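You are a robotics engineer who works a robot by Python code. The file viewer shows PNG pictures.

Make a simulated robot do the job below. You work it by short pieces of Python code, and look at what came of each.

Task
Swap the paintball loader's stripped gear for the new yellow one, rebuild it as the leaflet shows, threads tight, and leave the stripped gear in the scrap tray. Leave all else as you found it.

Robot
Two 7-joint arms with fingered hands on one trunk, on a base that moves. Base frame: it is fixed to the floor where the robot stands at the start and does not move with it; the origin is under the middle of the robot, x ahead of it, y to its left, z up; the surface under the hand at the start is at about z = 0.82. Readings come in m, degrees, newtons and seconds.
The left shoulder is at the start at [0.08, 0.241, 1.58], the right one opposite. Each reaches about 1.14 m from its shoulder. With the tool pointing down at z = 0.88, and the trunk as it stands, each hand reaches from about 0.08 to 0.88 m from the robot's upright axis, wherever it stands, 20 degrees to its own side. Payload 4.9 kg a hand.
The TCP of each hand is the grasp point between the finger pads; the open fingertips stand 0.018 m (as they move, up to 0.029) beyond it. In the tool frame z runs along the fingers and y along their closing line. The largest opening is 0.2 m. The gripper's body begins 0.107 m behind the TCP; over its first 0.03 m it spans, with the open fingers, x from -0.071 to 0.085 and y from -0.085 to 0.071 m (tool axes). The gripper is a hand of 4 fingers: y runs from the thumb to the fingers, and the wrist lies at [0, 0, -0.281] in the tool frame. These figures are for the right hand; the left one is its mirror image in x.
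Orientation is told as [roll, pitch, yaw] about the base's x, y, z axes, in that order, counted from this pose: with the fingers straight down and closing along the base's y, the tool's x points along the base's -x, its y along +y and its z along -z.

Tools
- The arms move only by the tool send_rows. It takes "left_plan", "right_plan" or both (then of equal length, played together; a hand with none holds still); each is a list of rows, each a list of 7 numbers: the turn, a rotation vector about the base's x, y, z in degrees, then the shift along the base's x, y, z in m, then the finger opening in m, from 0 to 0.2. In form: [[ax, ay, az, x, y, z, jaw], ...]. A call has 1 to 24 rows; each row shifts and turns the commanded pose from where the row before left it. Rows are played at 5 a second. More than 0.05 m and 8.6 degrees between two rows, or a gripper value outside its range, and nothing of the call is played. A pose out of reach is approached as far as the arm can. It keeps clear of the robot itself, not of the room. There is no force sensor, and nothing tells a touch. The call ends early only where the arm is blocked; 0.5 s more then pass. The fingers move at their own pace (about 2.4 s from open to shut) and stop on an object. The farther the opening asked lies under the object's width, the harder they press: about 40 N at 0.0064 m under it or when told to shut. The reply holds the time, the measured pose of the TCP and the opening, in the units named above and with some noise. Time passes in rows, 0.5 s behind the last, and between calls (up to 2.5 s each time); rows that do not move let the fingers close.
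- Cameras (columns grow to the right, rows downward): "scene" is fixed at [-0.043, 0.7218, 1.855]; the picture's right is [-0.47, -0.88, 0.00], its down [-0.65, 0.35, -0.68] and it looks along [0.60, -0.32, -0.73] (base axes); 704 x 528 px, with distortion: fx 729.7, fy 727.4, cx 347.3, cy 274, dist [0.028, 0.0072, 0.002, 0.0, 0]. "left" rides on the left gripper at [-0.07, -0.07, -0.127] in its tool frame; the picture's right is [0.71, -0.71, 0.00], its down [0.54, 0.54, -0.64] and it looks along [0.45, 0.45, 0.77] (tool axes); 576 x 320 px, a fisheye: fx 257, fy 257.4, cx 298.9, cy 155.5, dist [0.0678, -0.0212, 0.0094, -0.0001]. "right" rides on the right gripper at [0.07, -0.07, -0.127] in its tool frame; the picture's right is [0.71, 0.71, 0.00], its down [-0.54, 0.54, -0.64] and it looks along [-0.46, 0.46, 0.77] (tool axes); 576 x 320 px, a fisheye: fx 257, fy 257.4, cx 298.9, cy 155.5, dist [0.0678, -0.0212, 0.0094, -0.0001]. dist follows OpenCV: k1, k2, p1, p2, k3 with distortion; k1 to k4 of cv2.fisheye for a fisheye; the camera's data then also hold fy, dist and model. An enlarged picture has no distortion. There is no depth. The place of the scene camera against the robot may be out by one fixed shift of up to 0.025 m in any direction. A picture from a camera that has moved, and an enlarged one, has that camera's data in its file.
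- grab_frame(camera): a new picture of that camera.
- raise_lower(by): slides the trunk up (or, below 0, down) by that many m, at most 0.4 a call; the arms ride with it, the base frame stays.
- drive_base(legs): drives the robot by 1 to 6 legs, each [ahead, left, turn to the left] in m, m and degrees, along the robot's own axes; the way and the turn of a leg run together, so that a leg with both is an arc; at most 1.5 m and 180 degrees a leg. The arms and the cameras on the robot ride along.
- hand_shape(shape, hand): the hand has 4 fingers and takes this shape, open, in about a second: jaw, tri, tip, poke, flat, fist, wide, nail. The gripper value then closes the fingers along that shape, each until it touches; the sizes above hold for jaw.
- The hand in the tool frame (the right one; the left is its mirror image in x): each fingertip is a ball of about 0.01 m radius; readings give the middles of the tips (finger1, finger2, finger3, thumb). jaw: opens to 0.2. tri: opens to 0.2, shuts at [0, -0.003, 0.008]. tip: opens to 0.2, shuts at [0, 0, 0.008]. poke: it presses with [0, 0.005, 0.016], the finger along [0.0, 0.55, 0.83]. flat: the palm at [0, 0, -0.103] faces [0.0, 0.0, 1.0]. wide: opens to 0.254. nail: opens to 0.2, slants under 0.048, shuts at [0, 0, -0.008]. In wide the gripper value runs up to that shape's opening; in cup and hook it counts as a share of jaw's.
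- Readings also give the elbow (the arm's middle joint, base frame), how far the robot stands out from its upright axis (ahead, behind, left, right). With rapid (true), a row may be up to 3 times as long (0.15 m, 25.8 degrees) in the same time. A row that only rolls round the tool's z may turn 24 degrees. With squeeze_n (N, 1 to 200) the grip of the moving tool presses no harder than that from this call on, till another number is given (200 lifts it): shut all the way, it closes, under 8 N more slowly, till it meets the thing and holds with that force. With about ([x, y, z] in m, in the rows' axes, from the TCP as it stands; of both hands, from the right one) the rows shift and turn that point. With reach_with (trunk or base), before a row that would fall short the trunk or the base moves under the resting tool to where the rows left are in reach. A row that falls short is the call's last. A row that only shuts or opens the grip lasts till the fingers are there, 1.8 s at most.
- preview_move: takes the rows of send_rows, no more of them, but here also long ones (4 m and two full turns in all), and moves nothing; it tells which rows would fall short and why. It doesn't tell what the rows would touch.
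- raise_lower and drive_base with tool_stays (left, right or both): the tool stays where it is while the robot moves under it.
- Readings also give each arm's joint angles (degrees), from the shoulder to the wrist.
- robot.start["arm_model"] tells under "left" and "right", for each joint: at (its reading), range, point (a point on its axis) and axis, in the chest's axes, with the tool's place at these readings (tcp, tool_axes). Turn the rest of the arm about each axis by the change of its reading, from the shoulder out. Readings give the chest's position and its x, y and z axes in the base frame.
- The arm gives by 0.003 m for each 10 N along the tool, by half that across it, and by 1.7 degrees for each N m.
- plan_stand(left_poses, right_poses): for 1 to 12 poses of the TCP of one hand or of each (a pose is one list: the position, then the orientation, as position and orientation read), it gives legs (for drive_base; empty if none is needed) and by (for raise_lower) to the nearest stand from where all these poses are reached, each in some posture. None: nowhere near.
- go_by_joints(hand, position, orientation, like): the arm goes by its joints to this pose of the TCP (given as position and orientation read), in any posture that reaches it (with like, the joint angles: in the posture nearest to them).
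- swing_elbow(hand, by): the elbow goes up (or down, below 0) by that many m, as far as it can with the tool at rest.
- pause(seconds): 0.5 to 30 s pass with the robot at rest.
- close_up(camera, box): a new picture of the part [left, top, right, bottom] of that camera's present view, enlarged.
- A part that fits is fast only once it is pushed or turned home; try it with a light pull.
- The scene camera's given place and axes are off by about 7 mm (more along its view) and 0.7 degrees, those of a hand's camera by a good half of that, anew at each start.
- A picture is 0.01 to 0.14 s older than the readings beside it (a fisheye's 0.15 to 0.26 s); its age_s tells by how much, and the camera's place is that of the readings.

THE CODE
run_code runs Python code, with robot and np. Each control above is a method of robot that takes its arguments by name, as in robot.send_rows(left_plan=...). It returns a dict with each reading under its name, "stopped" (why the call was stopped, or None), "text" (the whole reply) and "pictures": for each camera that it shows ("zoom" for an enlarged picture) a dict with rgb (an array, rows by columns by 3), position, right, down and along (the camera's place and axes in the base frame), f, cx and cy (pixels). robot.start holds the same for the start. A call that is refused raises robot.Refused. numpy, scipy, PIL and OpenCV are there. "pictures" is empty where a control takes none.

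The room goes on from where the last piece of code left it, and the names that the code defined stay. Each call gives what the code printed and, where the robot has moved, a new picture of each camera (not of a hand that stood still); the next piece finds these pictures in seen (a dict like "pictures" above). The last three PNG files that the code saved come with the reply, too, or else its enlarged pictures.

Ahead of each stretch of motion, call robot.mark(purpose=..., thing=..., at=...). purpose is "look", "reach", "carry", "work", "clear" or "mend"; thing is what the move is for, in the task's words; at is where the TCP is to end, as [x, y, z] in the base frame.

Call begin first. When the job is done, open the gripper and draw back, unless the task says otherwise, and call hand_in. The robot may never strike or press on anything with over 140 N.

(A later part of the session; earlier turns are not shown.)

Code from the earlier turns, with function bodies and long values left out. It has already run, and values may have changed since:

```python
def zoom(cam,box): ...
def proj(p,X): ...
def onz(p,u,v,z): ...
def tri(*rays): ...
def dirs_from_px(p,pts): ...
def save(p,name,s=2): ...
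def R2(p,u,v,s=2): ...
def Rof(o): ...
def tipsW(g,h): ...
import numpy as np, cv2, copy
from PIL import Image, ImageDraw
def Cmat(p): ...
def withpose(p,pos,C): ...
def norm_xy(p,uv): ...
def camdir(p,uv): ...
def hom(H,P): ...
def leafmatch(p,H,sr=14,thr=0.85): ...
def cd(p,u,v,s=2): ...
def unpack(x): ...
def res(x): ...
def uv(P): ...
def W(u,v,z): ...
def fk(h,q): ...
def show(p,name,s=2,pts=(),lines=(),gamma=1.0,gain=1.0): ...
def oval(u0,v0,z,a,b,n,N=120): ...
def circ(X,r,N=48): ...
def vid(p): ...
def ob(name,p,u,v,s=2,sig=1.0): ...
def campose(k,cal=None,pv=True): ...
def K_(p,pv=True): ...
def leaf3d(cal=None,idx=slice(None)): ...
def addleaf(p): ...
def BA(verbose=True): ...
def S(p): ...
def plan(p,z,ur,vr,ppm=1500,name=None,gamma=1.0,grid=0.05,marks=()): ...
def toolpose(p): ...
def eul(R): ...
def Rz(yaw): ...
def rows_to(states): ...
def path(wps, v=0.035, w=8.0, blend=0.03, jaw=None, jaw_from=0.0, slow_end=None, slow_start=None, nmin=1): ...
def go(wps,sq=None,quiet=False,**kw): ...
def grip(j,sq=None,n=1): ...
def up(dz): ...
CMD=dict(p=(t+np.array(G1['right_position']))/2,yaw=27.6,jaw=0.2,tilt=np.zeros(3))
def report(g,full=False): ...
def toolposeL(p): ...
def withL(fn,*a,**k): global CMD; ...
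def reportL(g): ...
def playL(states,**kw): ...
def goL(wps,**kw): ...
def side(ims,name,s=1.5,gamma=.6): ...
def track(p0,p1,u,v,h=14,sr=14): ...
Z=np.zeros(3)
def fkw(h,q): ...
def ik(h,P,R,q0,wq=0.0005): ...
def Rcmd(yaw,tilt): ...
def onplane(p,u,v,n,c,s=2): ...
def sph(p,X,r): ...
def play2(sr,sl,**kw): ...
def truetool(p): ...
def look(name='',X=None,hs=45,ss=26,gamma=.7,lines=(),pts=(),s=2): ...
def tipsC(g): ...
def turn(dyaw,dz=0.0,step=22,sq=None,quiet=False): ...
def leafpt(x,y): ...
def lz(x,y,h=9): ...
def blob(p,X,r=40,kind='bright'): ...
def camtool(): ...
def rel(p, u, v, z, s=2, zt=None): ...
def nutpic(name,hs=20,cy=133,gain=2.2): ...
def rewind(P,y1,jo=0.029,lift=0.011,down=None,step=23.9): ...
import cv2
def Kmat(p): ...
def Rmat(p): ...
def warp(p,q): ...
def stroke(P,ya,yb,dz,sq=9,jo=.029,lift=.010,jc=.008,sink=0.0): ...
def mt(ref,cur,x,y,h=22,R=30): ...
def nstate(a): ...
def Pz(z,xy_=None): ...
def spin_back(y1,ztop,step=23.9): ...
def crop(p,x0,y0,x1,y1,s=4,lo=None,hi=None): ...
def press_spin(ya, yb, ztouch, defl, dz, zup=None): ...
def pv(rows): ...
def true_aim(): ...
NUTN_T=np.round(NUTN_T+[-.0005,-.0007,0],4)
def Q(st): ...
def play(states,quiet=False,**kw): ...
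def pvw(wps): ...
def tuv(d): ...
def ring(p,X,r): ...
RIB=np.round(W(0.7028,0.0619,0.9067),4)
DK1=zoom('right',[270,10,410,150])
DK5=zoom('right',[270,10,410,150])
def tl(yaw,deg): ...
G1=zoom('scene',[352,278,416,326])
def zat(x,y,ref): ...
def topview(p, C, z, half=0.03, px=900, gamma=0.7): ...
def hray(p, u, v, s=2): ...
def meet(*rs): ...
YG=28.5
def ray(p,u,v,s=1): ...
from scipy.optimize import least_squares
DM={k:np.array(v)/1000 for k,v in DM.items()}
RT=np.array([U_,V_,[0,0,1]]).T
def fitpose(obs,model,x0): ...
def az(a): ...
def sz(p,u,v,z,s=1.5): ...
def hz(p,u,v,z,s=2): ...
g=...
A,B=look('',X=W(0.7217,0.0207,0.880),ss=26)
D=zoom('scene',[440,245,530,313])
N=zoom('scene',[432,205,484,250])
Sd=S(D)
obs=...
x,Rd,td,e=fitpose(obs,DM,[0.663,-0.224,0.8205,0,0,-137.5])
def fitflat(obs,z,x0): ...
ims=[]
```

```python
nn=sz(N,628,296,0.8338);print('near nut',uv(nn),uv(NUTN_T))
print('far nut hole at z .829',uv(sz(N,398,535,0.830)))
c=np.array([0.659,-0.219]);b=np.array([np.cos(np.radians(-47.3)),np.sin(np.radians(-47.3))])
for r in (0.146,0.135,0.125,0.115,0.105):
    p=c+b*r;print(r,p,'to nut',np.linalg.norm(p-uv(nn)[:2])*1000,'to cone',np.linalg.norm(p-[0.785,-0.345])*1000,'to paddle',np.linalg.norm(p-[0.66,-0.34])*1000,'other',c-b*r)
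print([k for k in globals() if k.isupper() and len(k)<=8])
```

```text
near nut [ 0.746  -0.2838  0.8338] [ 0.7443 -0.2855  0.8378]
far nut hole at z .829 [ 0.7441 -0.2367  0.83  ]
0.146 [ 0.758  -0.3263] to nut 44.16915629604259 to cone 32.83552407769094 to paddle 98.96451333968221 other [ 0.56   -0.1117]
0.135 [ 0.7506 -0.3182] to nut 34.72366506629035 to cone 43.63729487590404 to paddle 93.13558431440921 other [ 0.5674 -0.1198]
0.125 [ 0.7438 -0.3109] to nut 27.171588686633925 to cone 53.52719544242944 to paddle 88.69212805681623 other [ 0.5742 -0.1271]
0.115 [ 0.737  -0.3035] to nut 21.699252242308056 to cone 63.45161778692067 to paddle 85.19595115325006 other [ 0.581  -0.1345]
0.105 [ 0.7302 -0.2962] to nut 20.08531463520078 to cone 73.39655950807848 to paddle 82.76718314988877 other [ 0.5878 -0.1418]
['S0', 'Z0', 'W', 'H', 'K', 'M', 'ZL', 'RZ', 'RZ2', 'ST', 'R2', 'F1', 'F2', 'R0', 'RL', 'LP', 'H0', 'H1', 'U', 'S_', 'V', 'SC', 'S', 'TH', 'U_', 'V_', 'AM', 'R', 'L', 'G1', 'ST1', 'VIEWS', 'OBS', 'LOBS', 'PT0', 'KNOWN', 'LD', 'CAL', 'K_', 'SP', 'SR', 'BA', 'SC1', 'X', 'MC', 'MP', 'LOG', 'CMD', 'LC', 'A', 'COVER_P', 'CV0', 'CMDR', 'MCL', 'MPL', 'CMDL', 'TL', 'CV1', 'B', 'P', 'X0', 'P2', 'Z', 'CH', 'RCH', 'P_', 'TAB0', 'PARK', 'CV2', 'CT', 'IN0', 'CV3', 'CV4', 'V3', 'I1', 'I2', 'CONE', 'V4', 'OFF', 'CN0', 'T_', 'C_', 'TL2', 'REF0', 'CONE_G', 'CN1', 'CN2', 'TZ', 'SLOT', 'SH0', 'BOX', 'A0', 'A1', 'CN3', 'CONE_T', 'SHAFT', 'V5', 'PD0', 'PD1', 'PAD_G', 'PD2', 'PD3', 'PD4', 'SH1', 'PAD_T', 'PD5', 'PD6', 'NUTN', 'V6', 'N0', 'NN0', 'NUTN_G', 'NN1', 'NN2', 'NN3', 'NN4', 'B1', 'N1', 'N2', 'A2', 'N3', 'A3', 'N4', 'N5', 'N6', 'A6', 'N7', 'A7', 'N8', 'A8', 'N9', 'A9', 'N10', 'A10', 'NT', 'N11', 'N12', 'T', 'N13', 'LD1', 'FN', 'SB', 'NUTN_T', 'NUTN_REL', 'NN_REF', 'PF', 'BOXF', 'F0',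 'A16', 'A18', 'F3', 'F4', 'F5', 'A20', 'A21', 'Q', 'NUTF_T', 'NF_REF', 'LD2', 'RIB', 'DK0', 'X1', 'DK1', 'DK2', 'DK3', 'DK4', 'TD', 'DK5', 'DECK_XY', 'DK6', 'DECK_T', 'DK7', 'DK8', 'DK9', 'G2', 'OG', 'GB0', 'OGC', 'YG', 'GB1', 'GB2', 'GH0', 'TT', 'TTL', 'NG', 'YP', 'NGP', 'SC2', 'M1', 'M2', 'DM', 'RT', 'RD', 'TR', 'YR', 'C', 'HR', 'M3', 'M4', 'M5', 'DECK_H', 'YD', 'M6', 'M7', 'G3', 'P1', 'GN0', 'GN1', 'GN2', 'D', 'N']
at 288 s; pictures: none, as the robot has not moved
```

```python
YD=-27.6;DG=W(0.659,-0.219,0.8415)
robot.mark(purpose='reach',thing='deck',at=DG.tolist())
wps=[(W(0.716,0.005,0.950),26),(W(0.675,-0.15,0.925),-15),(W(0.659,-0.219,0.875),YD),(W(0.659,-0.219,0.860),YD)]
st=path(wps,v=.04,w=8,blend=.025,jaw=0.048,jaw_from=.3)
for s in st: print(np.round(uv(s[0]),4),round(s[1],1),round(s[2],4))
g=play(st,squeeze_n=30,quiet=True);report(g)
A=zoom('scene',[440,235,530,303]);show(S(A),'s.png',s=1.5,gamma=.8)
B=zoom('right',[260,10,420,170]);show(K_(B),'h.png',s=2,gamma=.8)
```

```text
[0.7166 0.0079 0.9445] 26.3 0.018
[ 0.7092 -0.0209  0.9458] 19.2 0.018
[ 0.7016 -0.0495  0.9412] 11.6 0.048
[ 0.694  -0.0781  0.9366] 4.0 0.048
[ 0.6865 -0.1067  0.932 ] -3.5 0.048
[ 0.6789 -0.1355  0.9269] -11.1 0.048
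[ 0.6709 -0.1675  0.9122] -18.2 0.048
[ 0.6642 -0.1964  0.8914] -23.5 0.048
[ 0.6598 -0.2153  0.8754] -26.9 0.048
[ 0.659 -0.219  0.86 ] -27.6 0.048
t 290.1 stop None | cmd [0.6943 0.016  0.86  ] yaw -27.6 | read-cmd [-0.4  0.1  0.8] ori [0.1, 0.3, -27.4] open 0.0466 | cam-cmd [ 1.4 -0.5  0.9] [  0.02   0.2  -27.43]
   q [-46.3, -5.0, 53.5, 100.1, 4.3, -97.1, -41.5] tips [[0.1456, -0.0004, -0.0133], [0.0002, 0.0324, 0.0079], [-0.1464, -0.0001, -0.0144], [0.0003, -0.0342, 0.0087]]
at 290 s; pictures: scene, right, s.png, h.png
```

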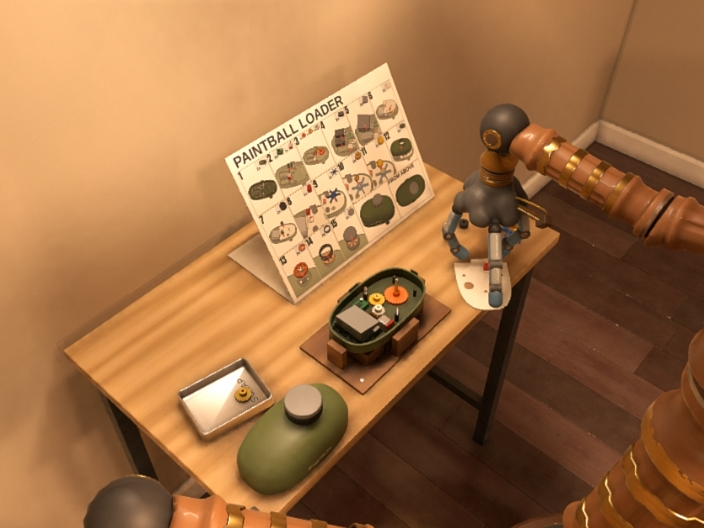

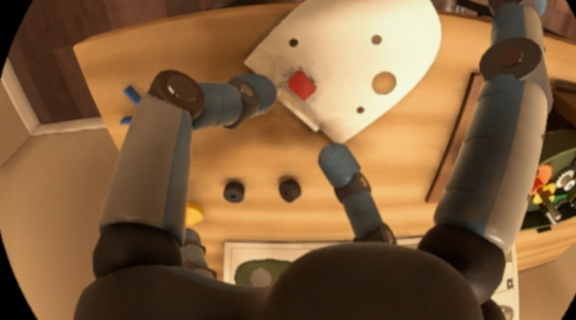

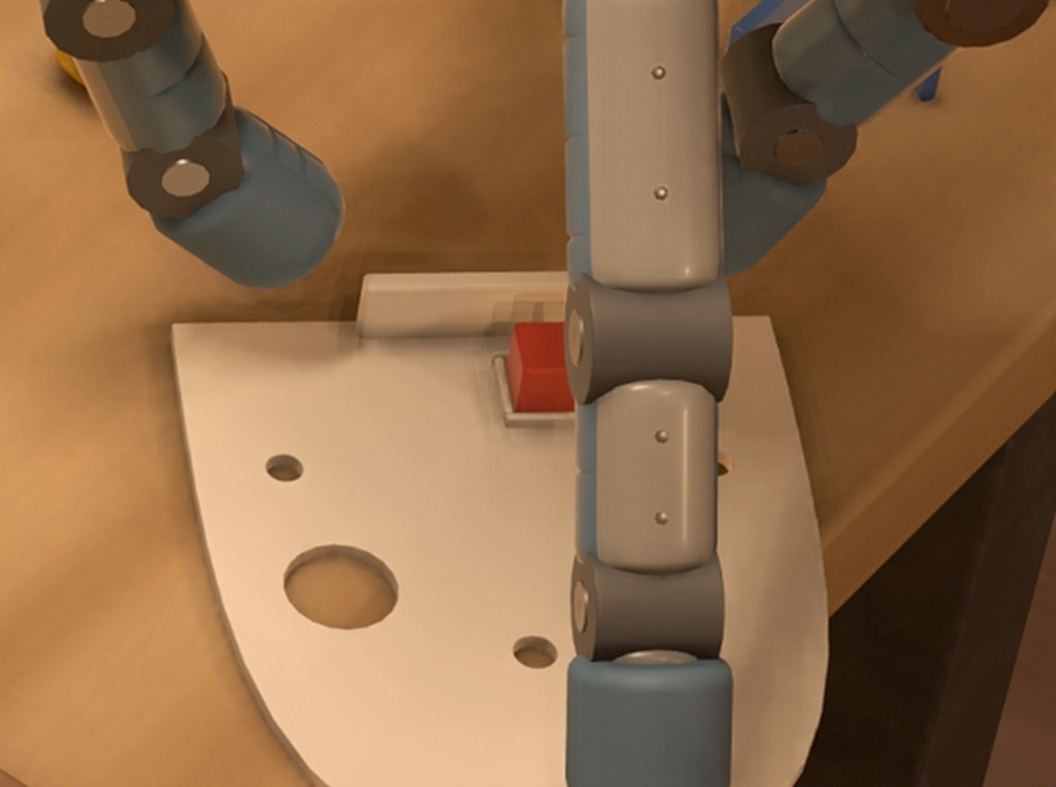

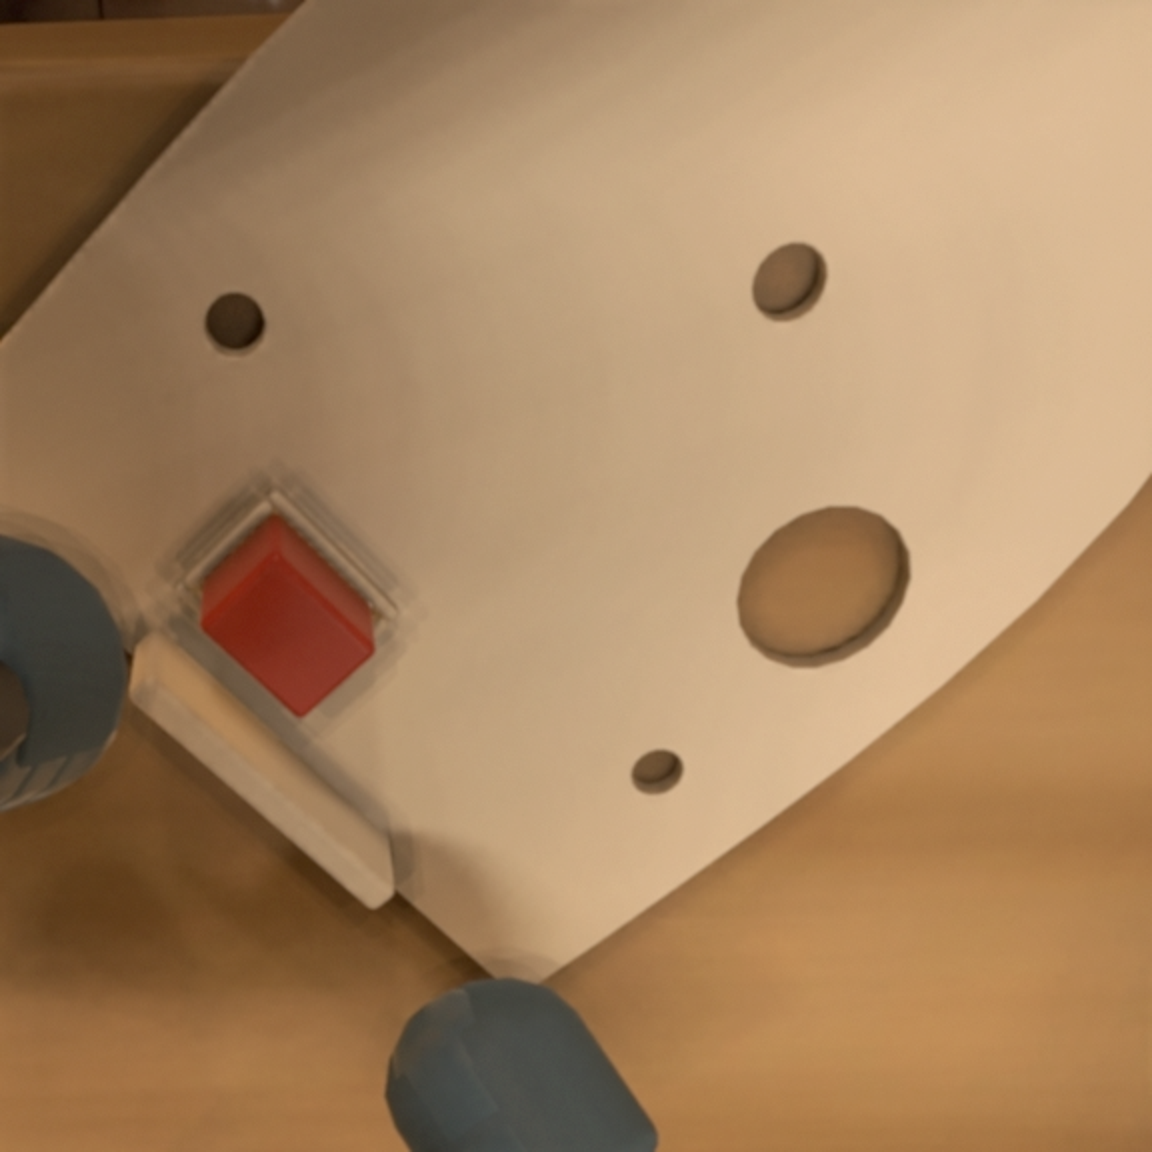

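```python
hobs=[(k,hray(B,*p,2)) for k,p in dict(hf=(235,323),hs=(789,282),big=(824,587),hn=(657,772),rf=(137,687),rn=(382,900)).items()]
x,Rd,td,e=fitpose(hobs,DM,[0.659,-0.219,0.8205,0,0,-137.5]);print('hand',x,e)
x,Rd,td,e=fitpose(hobs+obs,DM,[0.659,-0.219,0.8205,0,0,-137.5]);print('both',x,e)
for z in (0.8205,0.8215,0.8225): print(z,fitflat(hobs,z,[0.663,-0.224,-137.5]))
NH=zoom('right',[272,170,308,206]);show(K_(NH),'nh.png',s=1.5,gamma=.7,gain=1.5)
NH2=zoom('right',[216,173,252,209]);show(K_(NH2),'nh2.png',s=1.5,gamma=.7,gain=1.5)
CMD_NH={k:np.copy(v) for k,v in CMD.items()}
```

```text
hand [   0.6562   -0.2199    0.8195    0.2051   -0.1149 -137.4105] [0.2047 0.1294 0.0838 0.1595 0.2761 0.0941]
both [   0.6581   -0.2198    0.8202    0.339    -0.7238 -137.1189] [2.0602 1.4835 1.4928 1.6855 1.9801 1.8416 1.2281 0.9561 1.335  1.5793 0.9642 0.8364 1.9166 1.6621]
0.8205 (array([   0.6557,   -0.2201, -137.4216]), array([0.3656, 0.3933, 0.3166, 0.1874, 0.0131, 0.2885]))
0.8215 (array([   0.6553,   -0.2202, -137.4363]), array([0.5603, 0.631 , 0.5252, 0.3255, 0.24  , 0.5055]))
0.8225 (array([   0.6549,   -0.2203, -137.4512]), array([0.7694, 0.8688, 0.7338, 0.485 , 0.4816, 0.7275]))
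at 290 s; pictures: nh.png, nh2.png
```

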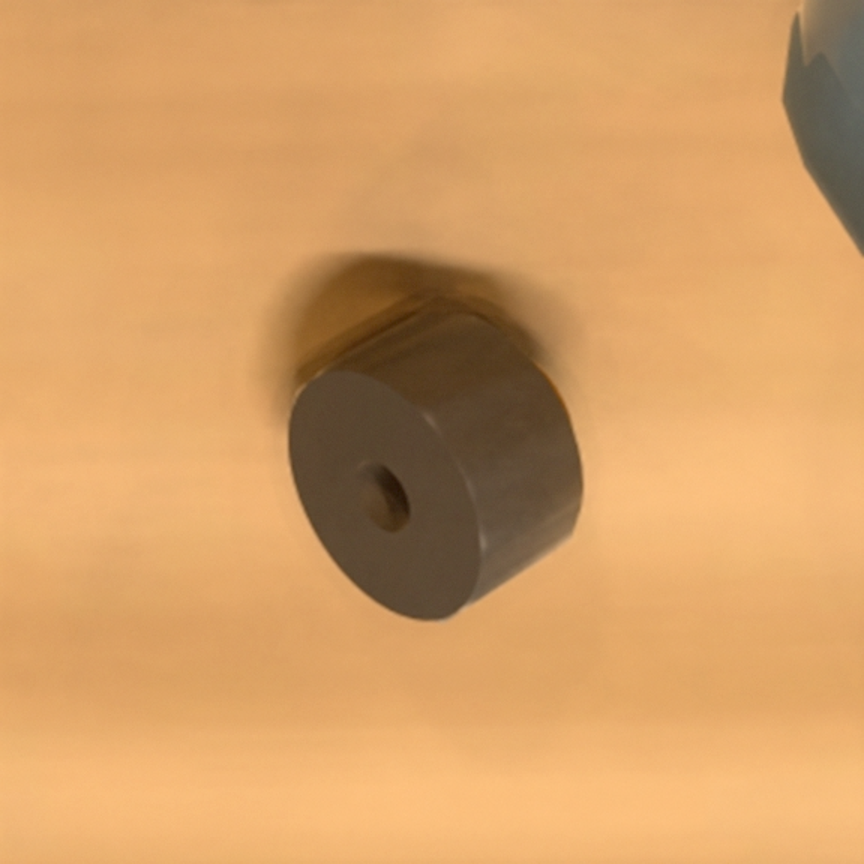

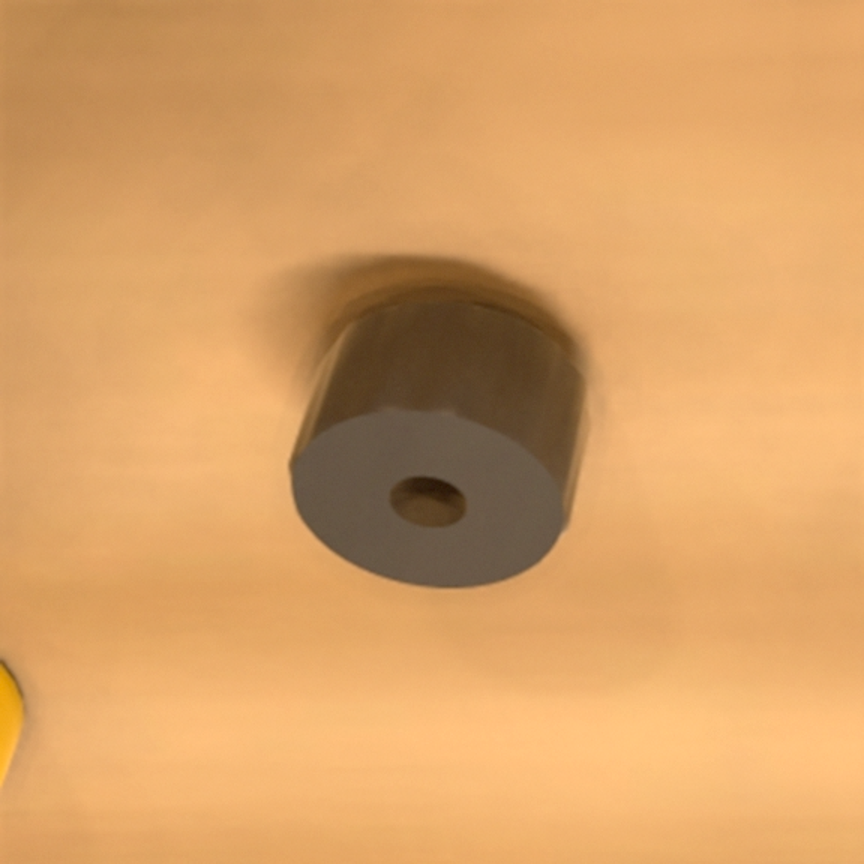

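```python
RN_h=hray(NH,385,497,1.5);RN_s=ray(S(N),398,535,1.5);RN2_h=hray(NH2,428,501,1.5);RN2_s=ray(S(N),628,296,1.5)
print('tipped',uv(meet(RN_h,RN_s)[0]),meet(RN_h,RN_s)[1],'near',uv(meet(RN2_h,RN2_s)[0]),meet(RN2_h,RN2_s)[1],uv(hz(NH2,428,501,0.8338,1.5)))
bdir=az(-47.4)
DG=W(0.6560,-0.2200,0.8415)+0.0003*bdir;YD=-27.7;xy=DG[:2]
robot.mark(purpose='reach',thing='deck',at=DG.tolist())
g=play([(Pz(0.851),YD,.048,Z),(Pz(0.8445),YD,.048,Z),(Pz(0.8415),YD,.048,Z),(Pz(0.8415),YD,.02,Z)],squeeze_n=32,quiet=True);
print(g['right_opening'],g['right_fingertips'],g['stopped'])
robot.mark(purpose='carry',thing='deck',at=RIB.tolist())
g=play([(Pz(z),YD,.02,Z) for z in (0.8445,0.850,0.858,0.868)],squeeze_n=32,quiet=True);report(g)
A=zoom('scene',[440,235,530,303]);show(S(A),'s.png',s=1.5,gamma=.8)
B=zoom('right',[270,10,410,150]);show(K_(B),'h.png',s=2,gamma=.8)
```

```text
tipped [ 0.7427 -0.2351  0.8304] 1.1787825865980788 near [ 0.7476 -0.2867  0.8296] 0.9150834678234687 [ 0.7415 -0.2841  0.8338]
0.0414 [[0.132, -0.0001, -0.0038], [-0.001, 0.0262, 0.006], [-0.1336, 0.0004, -0.0029], [-0.0005, -0.027, 0.006]] None
t 293.3 stop None | cmd [0.692  0.0139 0.868 ] yaw -27.7 | read-cmd [-0.5 -0.5  0.2] ori [0.1, 0.2, -27.3] open 0.0414 | cam-cmd [1.2 0.  0.1] [  0.13   0.19 -27.3 ]
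   q [-49.5, -6.0, 56.0, 101.5, 5.2, -98.0, -40.6] tips [[0.1147, 0.0001, 0.0058], [-0.0003, 0.0259, 0.0053], [-0.1159, 0.0005, 0.006], [-0.0005, -0.027, 0.006]]
at 293 s; pictures: scene, right, s.png, h.png
```

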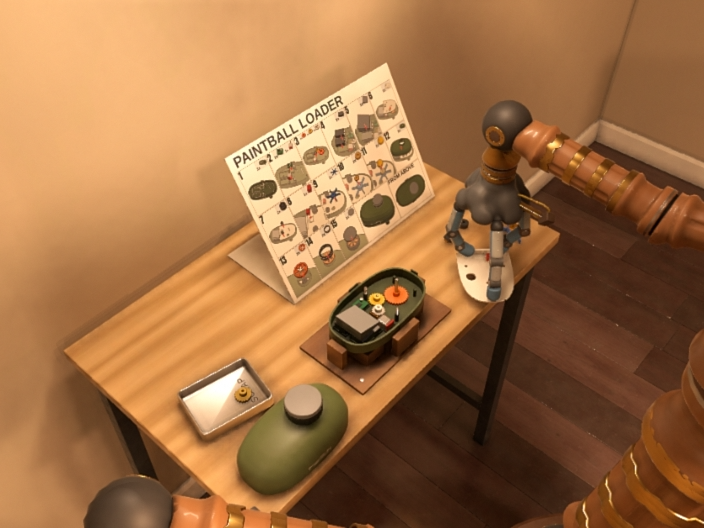

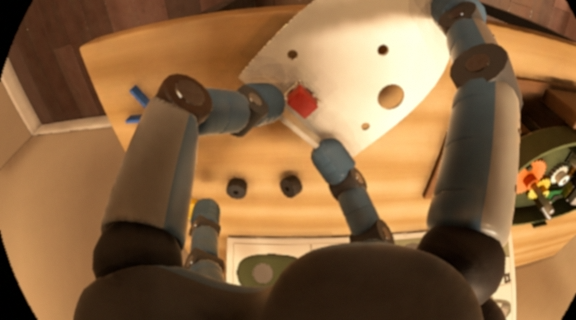

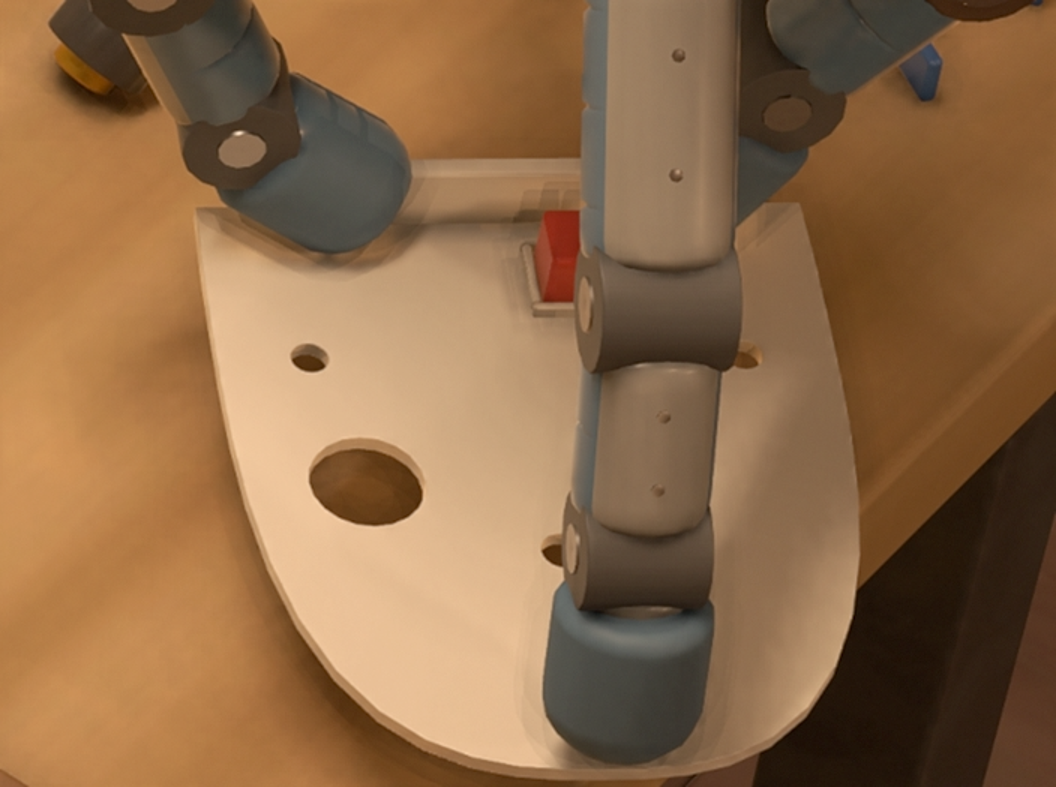

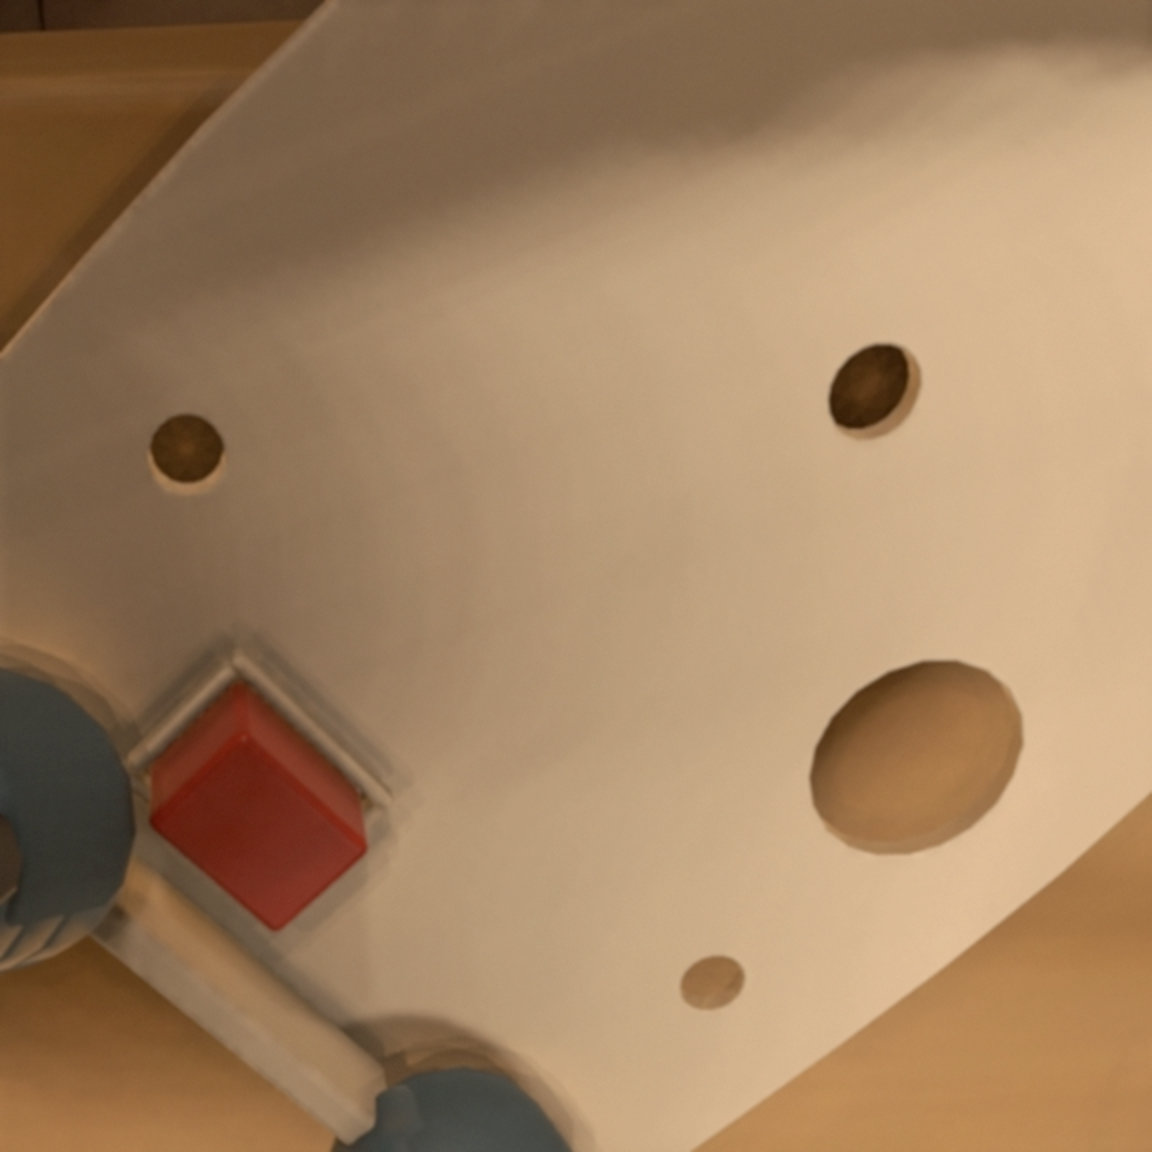

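```python
DH1=B
hobs=[(k,hray(B,*p,2)) for k,p in dict(hf=(187,455),hs=(875,391),big=(917,757),hn=(713,982),bff=(245,738),bnf=(365,848),bnb=(277,930),bfb=(152,822)).items()]
x,Rd,td,e=fitpose(hobs,DM,[0.656,-0.22,0.847,0,0,-137.5]);print('hand',x,e)
Rh=Rcmd(CMD['yaw'],CMD['tilt'])
print('rib centre rel cmd (deck axes) mm',Rd.T@(td-CMD['p'])*1000,' a-axis slope',np.degrees(Rd[2,0]),' b-axis slope',np.degrees(Rd[2,1]))
sobs=[(k,ray(S(A),*p,1.5)) for k,p in dict(hn=(309,357),big=(366,481),cn=(195,208),cf=(801,204)).items()]
x2,Rd2,td2,e2=fitpose(hobs+sobs,DM,x);print('both',x2,e2,np.degrees(Rd2[2,:2]))
```

```text
hand [   0.6563   -0.2206    0.8459    2.0743   -1.1377 -136.689 ] [0.1934 0.147  0.1156 0.1447 0.3955 0.2508 0.0492 0.2413]
rib centre rel cmd (deck axes) mm [  0.6675  -0.1976 -22.0985]  a-axis slope -1.174957563580467  b-axis slope 1.4198360136547608
both [   0.6572   -0.2206    0.8471    4.3925   -3.5662 -136.766 ] [0.8229 1.0115 0.8478 1.098  0.1778 0.8749 0.9028 0.9053 1.5159 2.1515 1.407  1.6486] [-2.1577  3.8368]
at 293 s; pictures: none, as the robot has not moved
```

```python
wps=[(W(0.657,-0.212,0.922),-21,Z),(W(0.672,-0.10,0.962),35,Z),(W(0.7008,0.045,0.962),103,tl(110,1.2)),(W(0.7018,0.0610,0.946),109.3,tl(110,1.5))]
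st=path(wps,v=.03,w=8,blend=.03)
for s in st: print(np.round(uv(s[0]),4),round(s[1],1),round(s[2],4),np.round(s[3],2))
print(robot.preview_move(right_plan=rows_to(st))['text'][:400])
```

```text
[ 0.6564 -0.2177  0.8842] -25.7 0.02 [0. 0. 0.]
[ 0.6571 -0.2114  0.9107] -21.3 0.02 [0. 0. 0.]
[ 0.6591 -0.1965  0.9261] -13.3 0.02 [0. 0. 0.]
[ 0.6612 -0.1807  0.9332] -5.3 0.02 [0. 0. 0.]
[ 0.6633 -0.1648  0.9389] 2.6 0.02 [0. 0. 0.]
[ 0.6655 -0.1488  0.9446] 10.6 0.02 [0. 0. 0.]
[ 0.6676 -0.1329  0.9502] 18.5 0.02 [0. 0. 0.]
[ 0.6698 -0.1169  0.9555] 26.5 0.02 [-0.01 -0.    0.  ]
[ 0.6724 -0.1006  0.9593] 34.5 0.02 [-0.05 -0.02  0.  ]
[ 0.6753 -0.0841  0.9614] 42.4 0.02 [-0.14 -0.05  0.  ]
[ 0.6785 -0.0672  0.962 ] 50.4 0.02 [-0.26 -0.09  0.  ]
[ 0.6819 -0.0502  0.962 ] 58.4 0.02 [-0.39 -0.14  0.  ]
[ 0.6853 -0.0332  0.962 ] 66.3 0.02 [-0.52 -0.19  0.  ]
[ 0.6886 -0.0162  0.962 ] 74.3 0.02 [-0.65 -0.23  0.  ]
[0.692  0.0007 0.962 ] 82.2 0.02 [-0.78 -0.28  0.  ]
[0.6954 0.0177 0.962 ] 90.2 0.02 [-0.92 -0.33  0.  ]
[0.6986 0.0349 0.9609] 98.2 0.02 [-1.06 -0.38  0.  ]
[0.7012 0.0516 0.9553] 105.6 0.02 [-1.25 -0.45  0.  ]
[0.7018 0.061  0.946 ] 109.3 0.02 [-1.41 -0.51 -0.  ]
every row is in reach
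right fingertips at the last pose, as now bent (base frame): [[0.679, 0.186, 0.944], [0.616, 0.285, 0.94], [0.601, 0.403, 0.937], [0.666, 0.303, 0.941]]
at 293 s; pictures: scene
```

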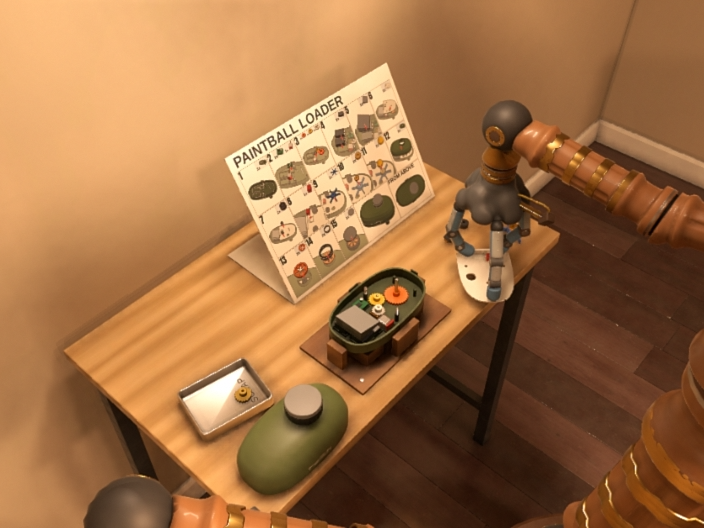

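```python
BOXD=[345,262,425,322]
LB=zoom('scene',BOXD);show(S(LB),'lb.png',s=1.5,gamma=.7)
robot.mark(purpose='carry',thing='deck',at=RIB.tolist())
g=play(st,squeeze_n=32,quiet=True);report(g)
A=zoom('scene',[335,245,435,320]);show(S(A),'s.png',s=1.5,gamma=.8)
B=zoom('right',[270,10,410,150]);show(K_(B),'h.png',s=2,gamma=.8)
```

```text
t 297.5 stop None | cmd [0.6402 0.294  0.946 ] yaw 109.3 | read-cmd [0.8 1.7 0.6] ori [0.0, 1.8, 109.6] open 0.0414 | cam-cmd [0.6 1.2 0.9] [ -0.03   1.73 109.64]
   q [-52.5, 15.2, 38.4, 93.8, -11.4, -106.1, -159.9] tips [[0.1147, 0.0001, 0.0058], [-0.0003, 0.0259, 0.0053], [-0.1159, 0.0005, 0.006], [-0.0005, -0.027, 0.006]]
at 297 s; pictures: scene, right, lb.png, s.png, h.png
```

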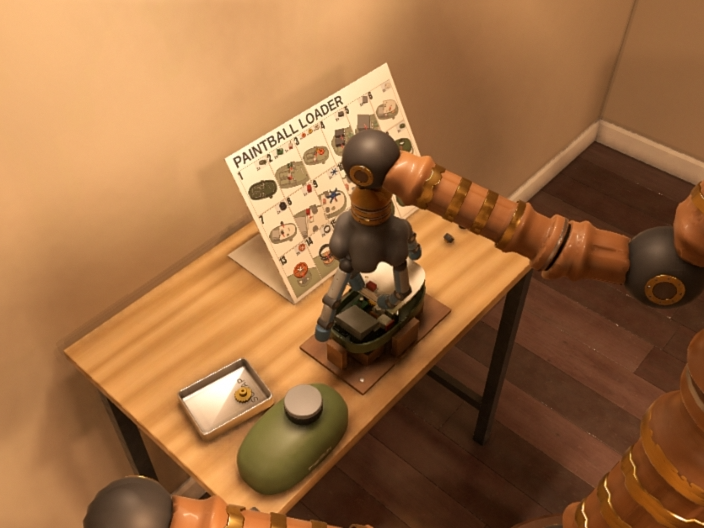

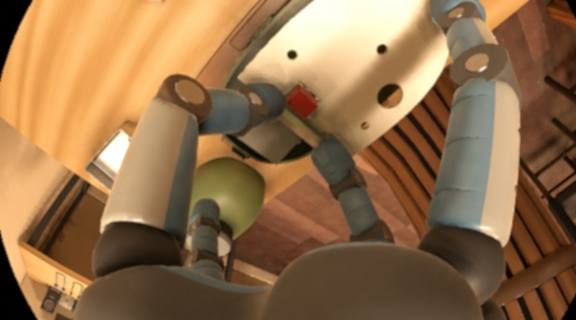

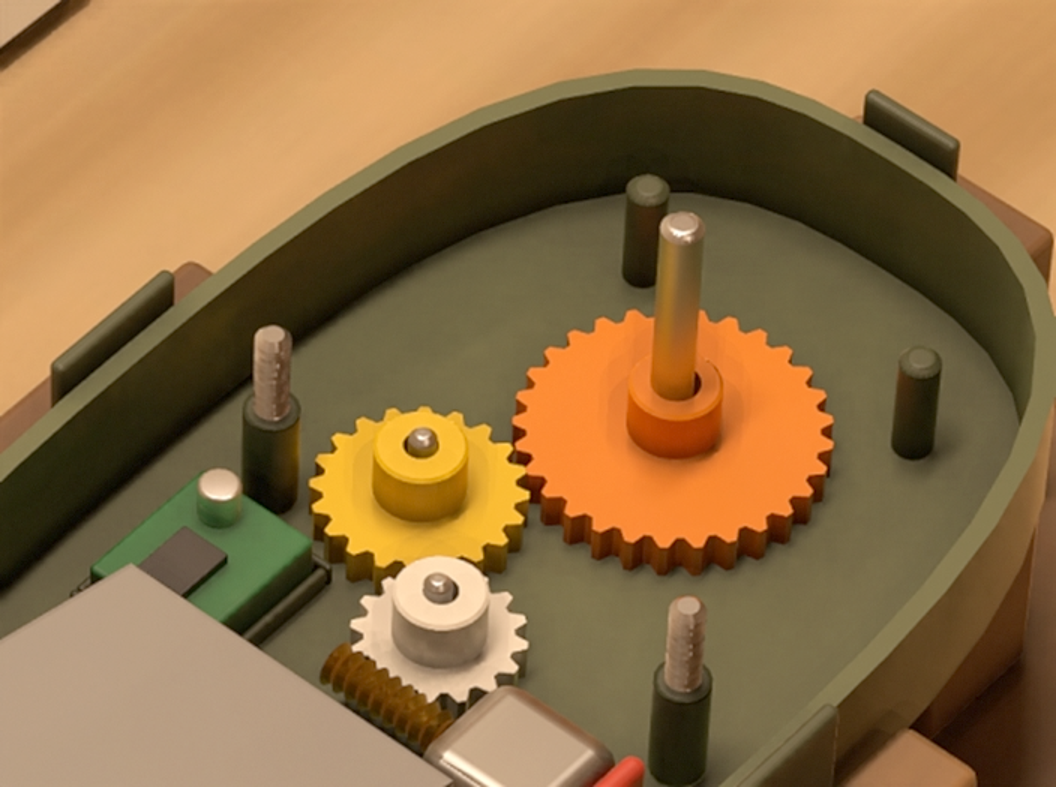

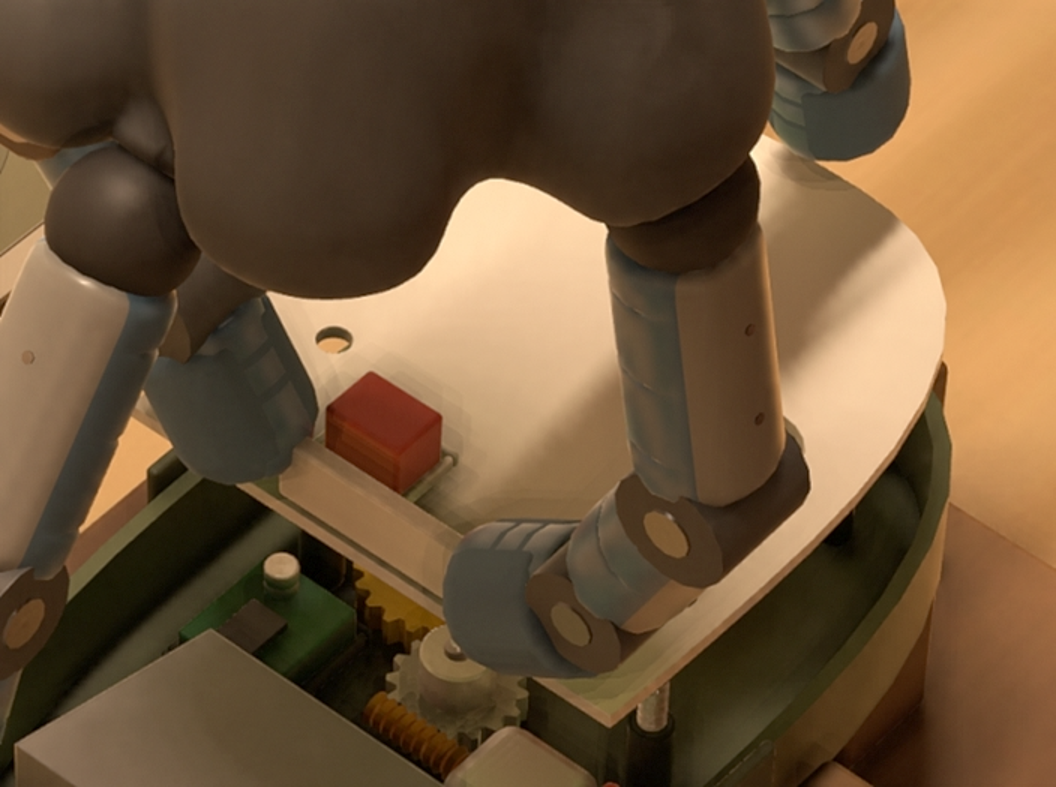

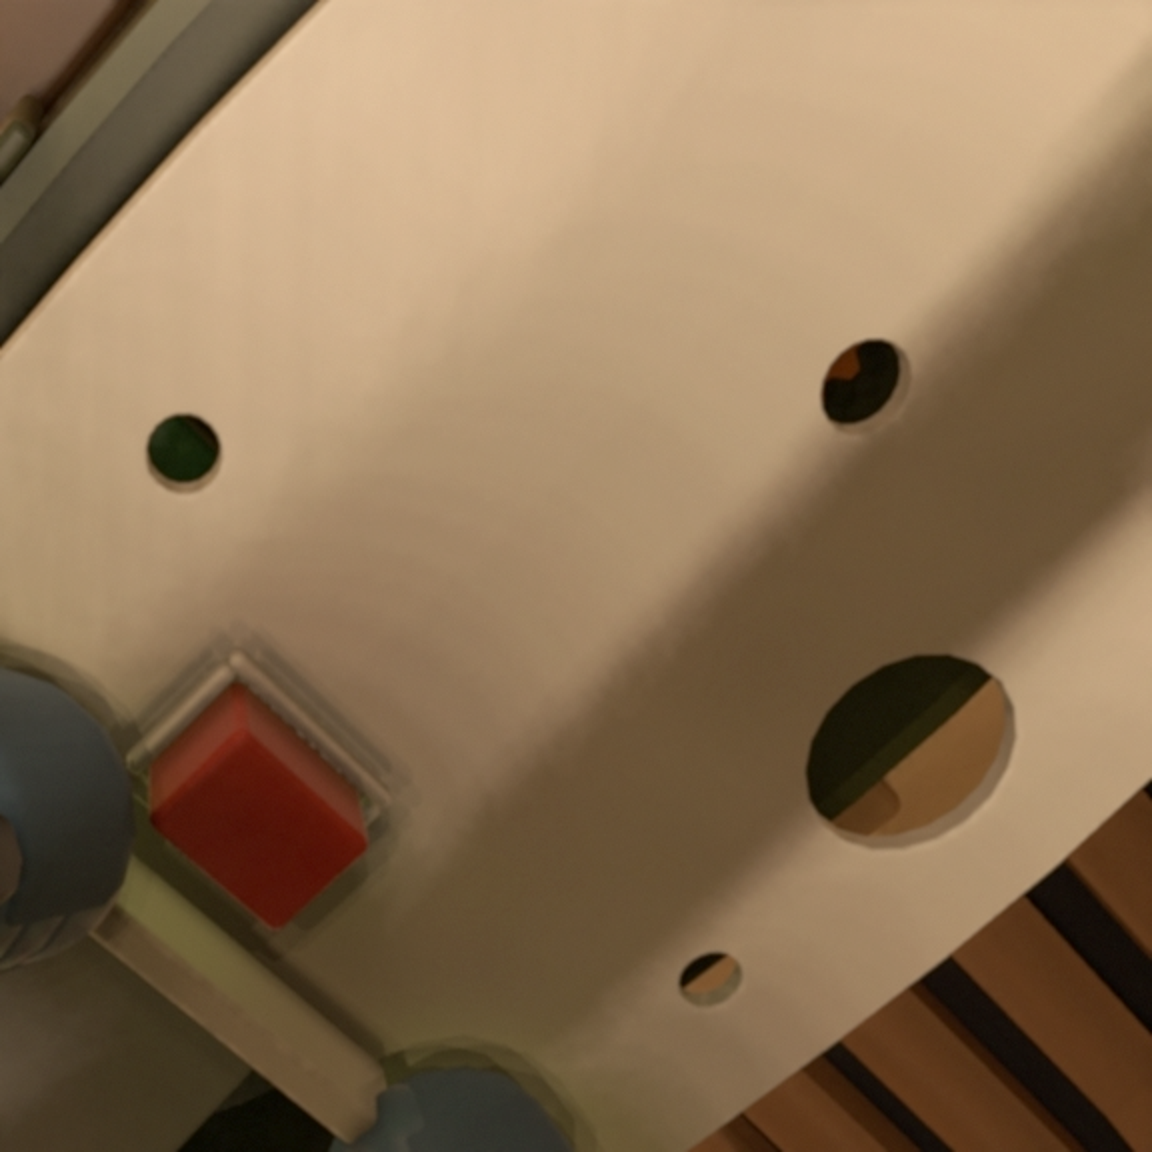

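```python
DH2=B
hobs=[(k,hray(B,*p,2)) for k,p in dict(hf=(184,453),hs=(866,387),big=(912,752),hn=(710,979),bff=(244,736),bnf=(365,846),bnb=(277,928),bfb=(152,820)).items()]
sobs=[(k,ray(S(A),*p,1.5)) for k,p in dict(hf=(333,339),bff=(371,372),bnf=(442,414),bnb=(398,455),bfb=(326,411),cn=(612,717)).items()]
def dshow(tag,o,x0=[0.7026,0.061,0.924,0,0,0]):
    x,Rd,td,e=fitpose(o,DM,x0);print(tag,np.round(x,4),'maxerr %.2f'%e.max())
    for k in ('hf','hn','hs'): print('    ',k,np.round(uv(td+Rd@DM[k]),4))
    return x,Rd,td
dshow('hand',hobs);dshow('both',hobs+sobs)
print('far stud',uv(sz(LB,273,333,0.898)),'near',uv(sz(LB,688,605,0.898)),'shaft',uv(sz(LB,683,224,0.912)))
show(K_(DK1),'dk1.png',s=2,gamma=.8);show(K_(DK5),'dk5.png',s=2,gamma=.8)
print(DK1['position'],DK5['position'])
```

```text
hand [0.7021 0.0609 0.9239 1.0044 1.1988 0.3671] maxerr 0.42
     hf [0.7381 0.0305 0.9226]
     hn [0.6666 0.03   0.9241]
     hs [ 0.7027 -0.0116  0.9226]
both [0.7027 0.0606 0.9251 1.2031 0.4822 0.1696] maxerr 0.44
     hf [0.7386 0.0301 0.9241]
     hn [0.6671 0.0298 0.9247]
     hs [ 0.7031 -0.0119  0.9236]
far stud [0.7397 0.0306 0.898 ] near [0.668  0.0306 0.898 ] shaft [ 0.7037 -0.0109  0.912 ]
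[0.7319 0.2547 1.0362] [0.7234 0.2731 1.0623]
at 297 s; pictures: dk1.png, dk5.png
```

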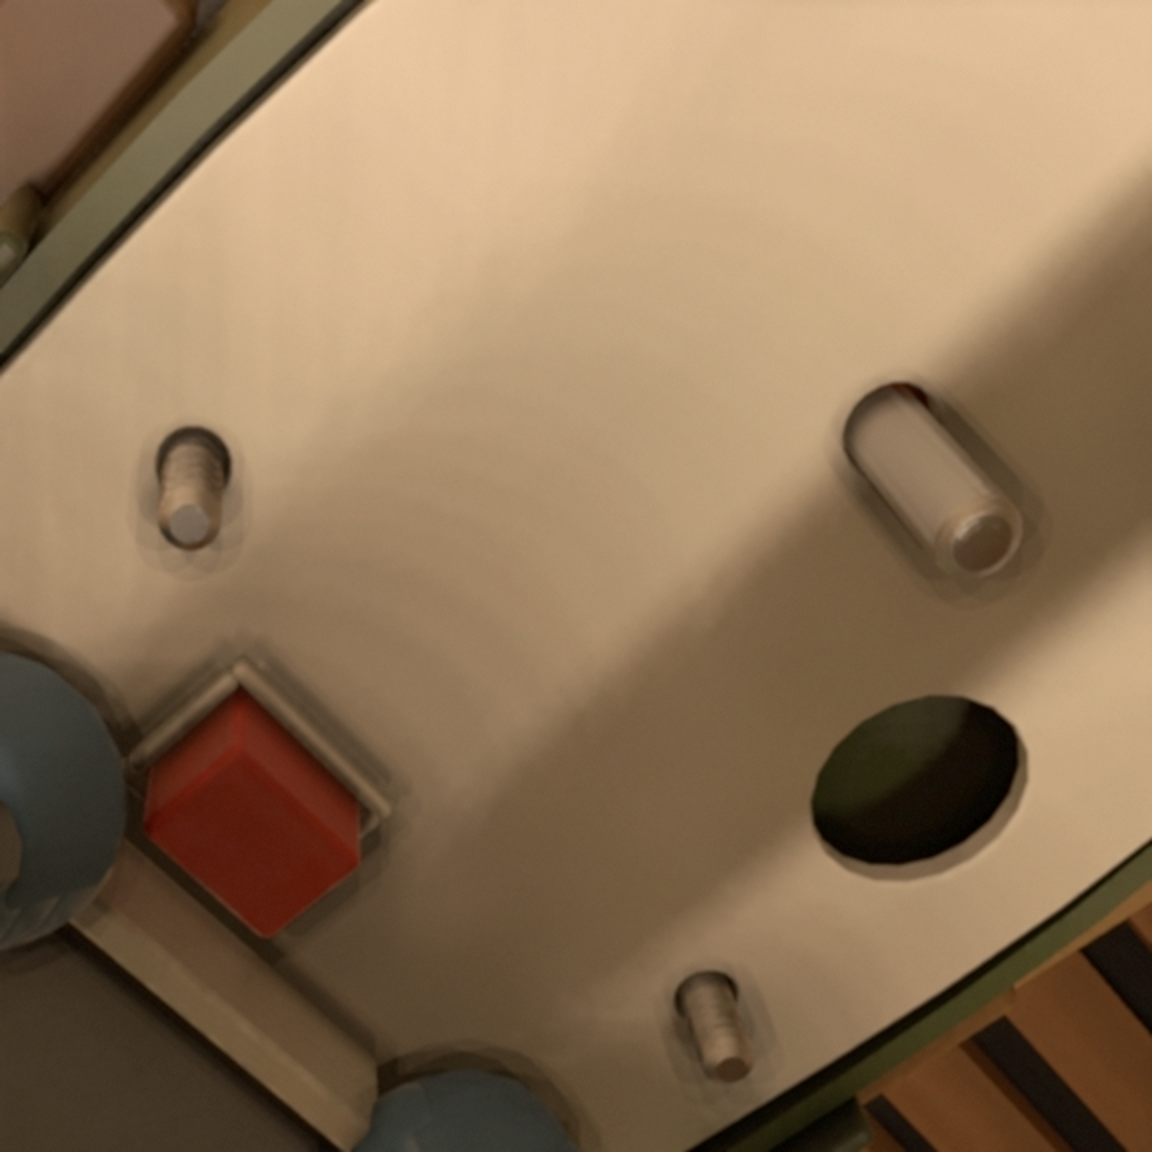

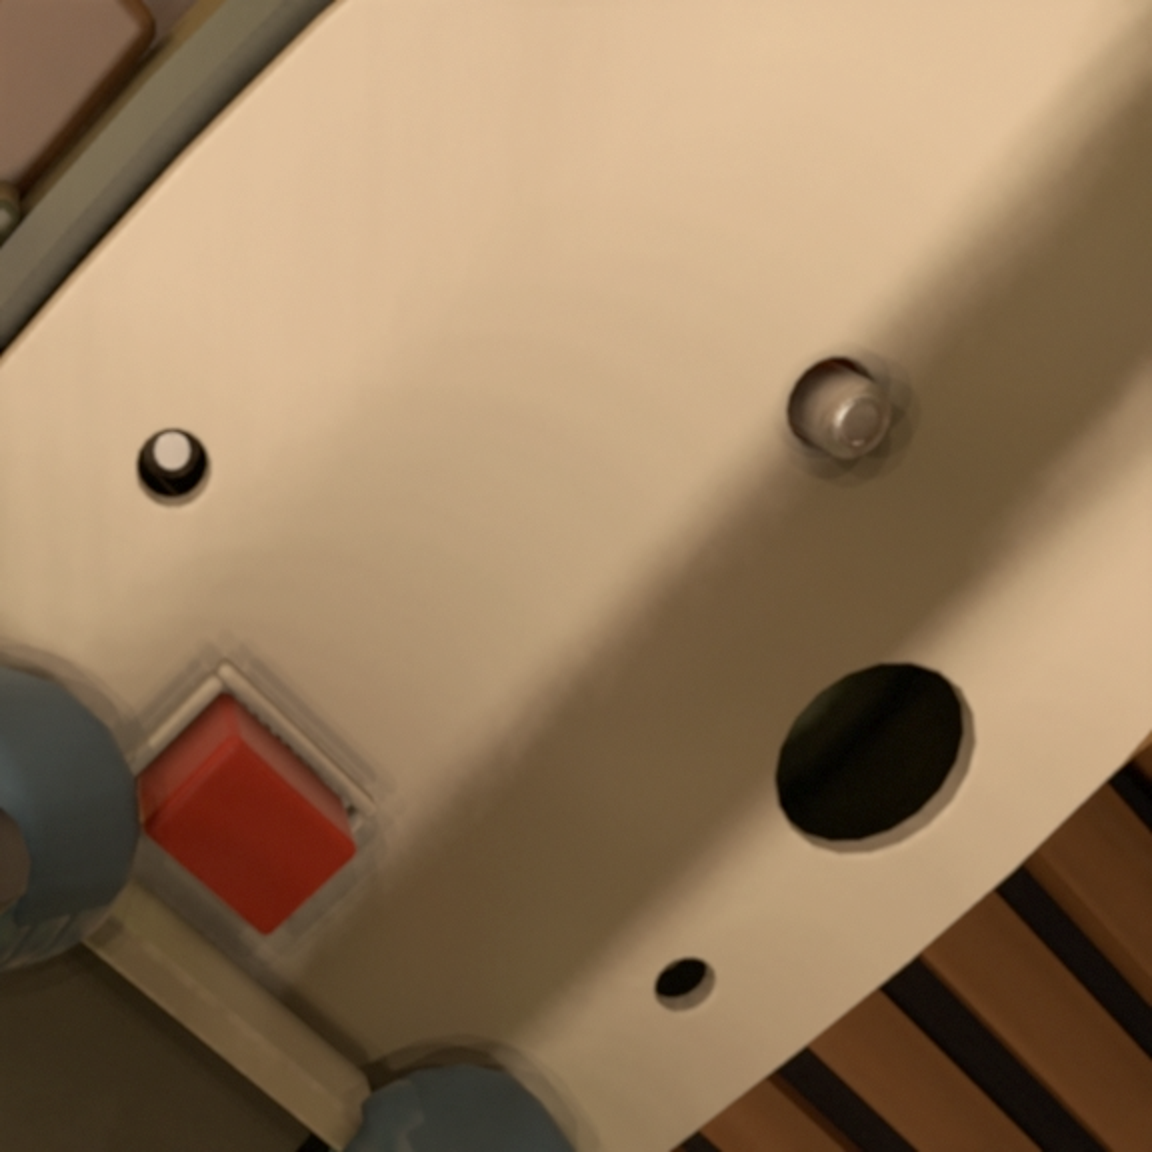

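```python
xy=W(0.7018+0.0008,0.0610+0.00115,0)[:2];TD2=tl(110,2.7);YD=109.3
g=play([(Pz(0.941),YD,.02,tl(110,2.3)),(Pz(0.9360),YD,.02,TD2)],squeeze_n=32,quiet=True);report(g)
A=zoom('scene',[335,245,435,320]);show(S(A),'s.png',s=1.5,gamma=.8)
B=zoom('right',[270,10,410,150]);show(K_(B),'h.png',s=2,gamma=.8)
B2=zoom('right',[364,38,392,66]);show(K_(B2),'h2.png',s=1.2,gamma=.6)
```

```text
t 298.3 stop None | cmd [0.6405 0.2954 0.936 ] yaw 109.3 | read-cmd [ 0.4  0.3 -0.3] ori [0.0, 2.7, 109.7] open 0.0405 | cam-cmd [-0.6  1.9 -0.2] [ -0.02   2.79 109.57]
   q [-52.3, 15.3, 37.9, 92.1, -12.3, -104.9, -159.4] tips [[0.1147, 0.0001, 0.0058], [-0.0014, 0.0257, 0.0063], [-0.1154, 0.0004, 0.0051], [0.0006, -0.0252, 0.0071]]
at 298 s; pictures: scene, right, s.png, h.png, h2.png
```

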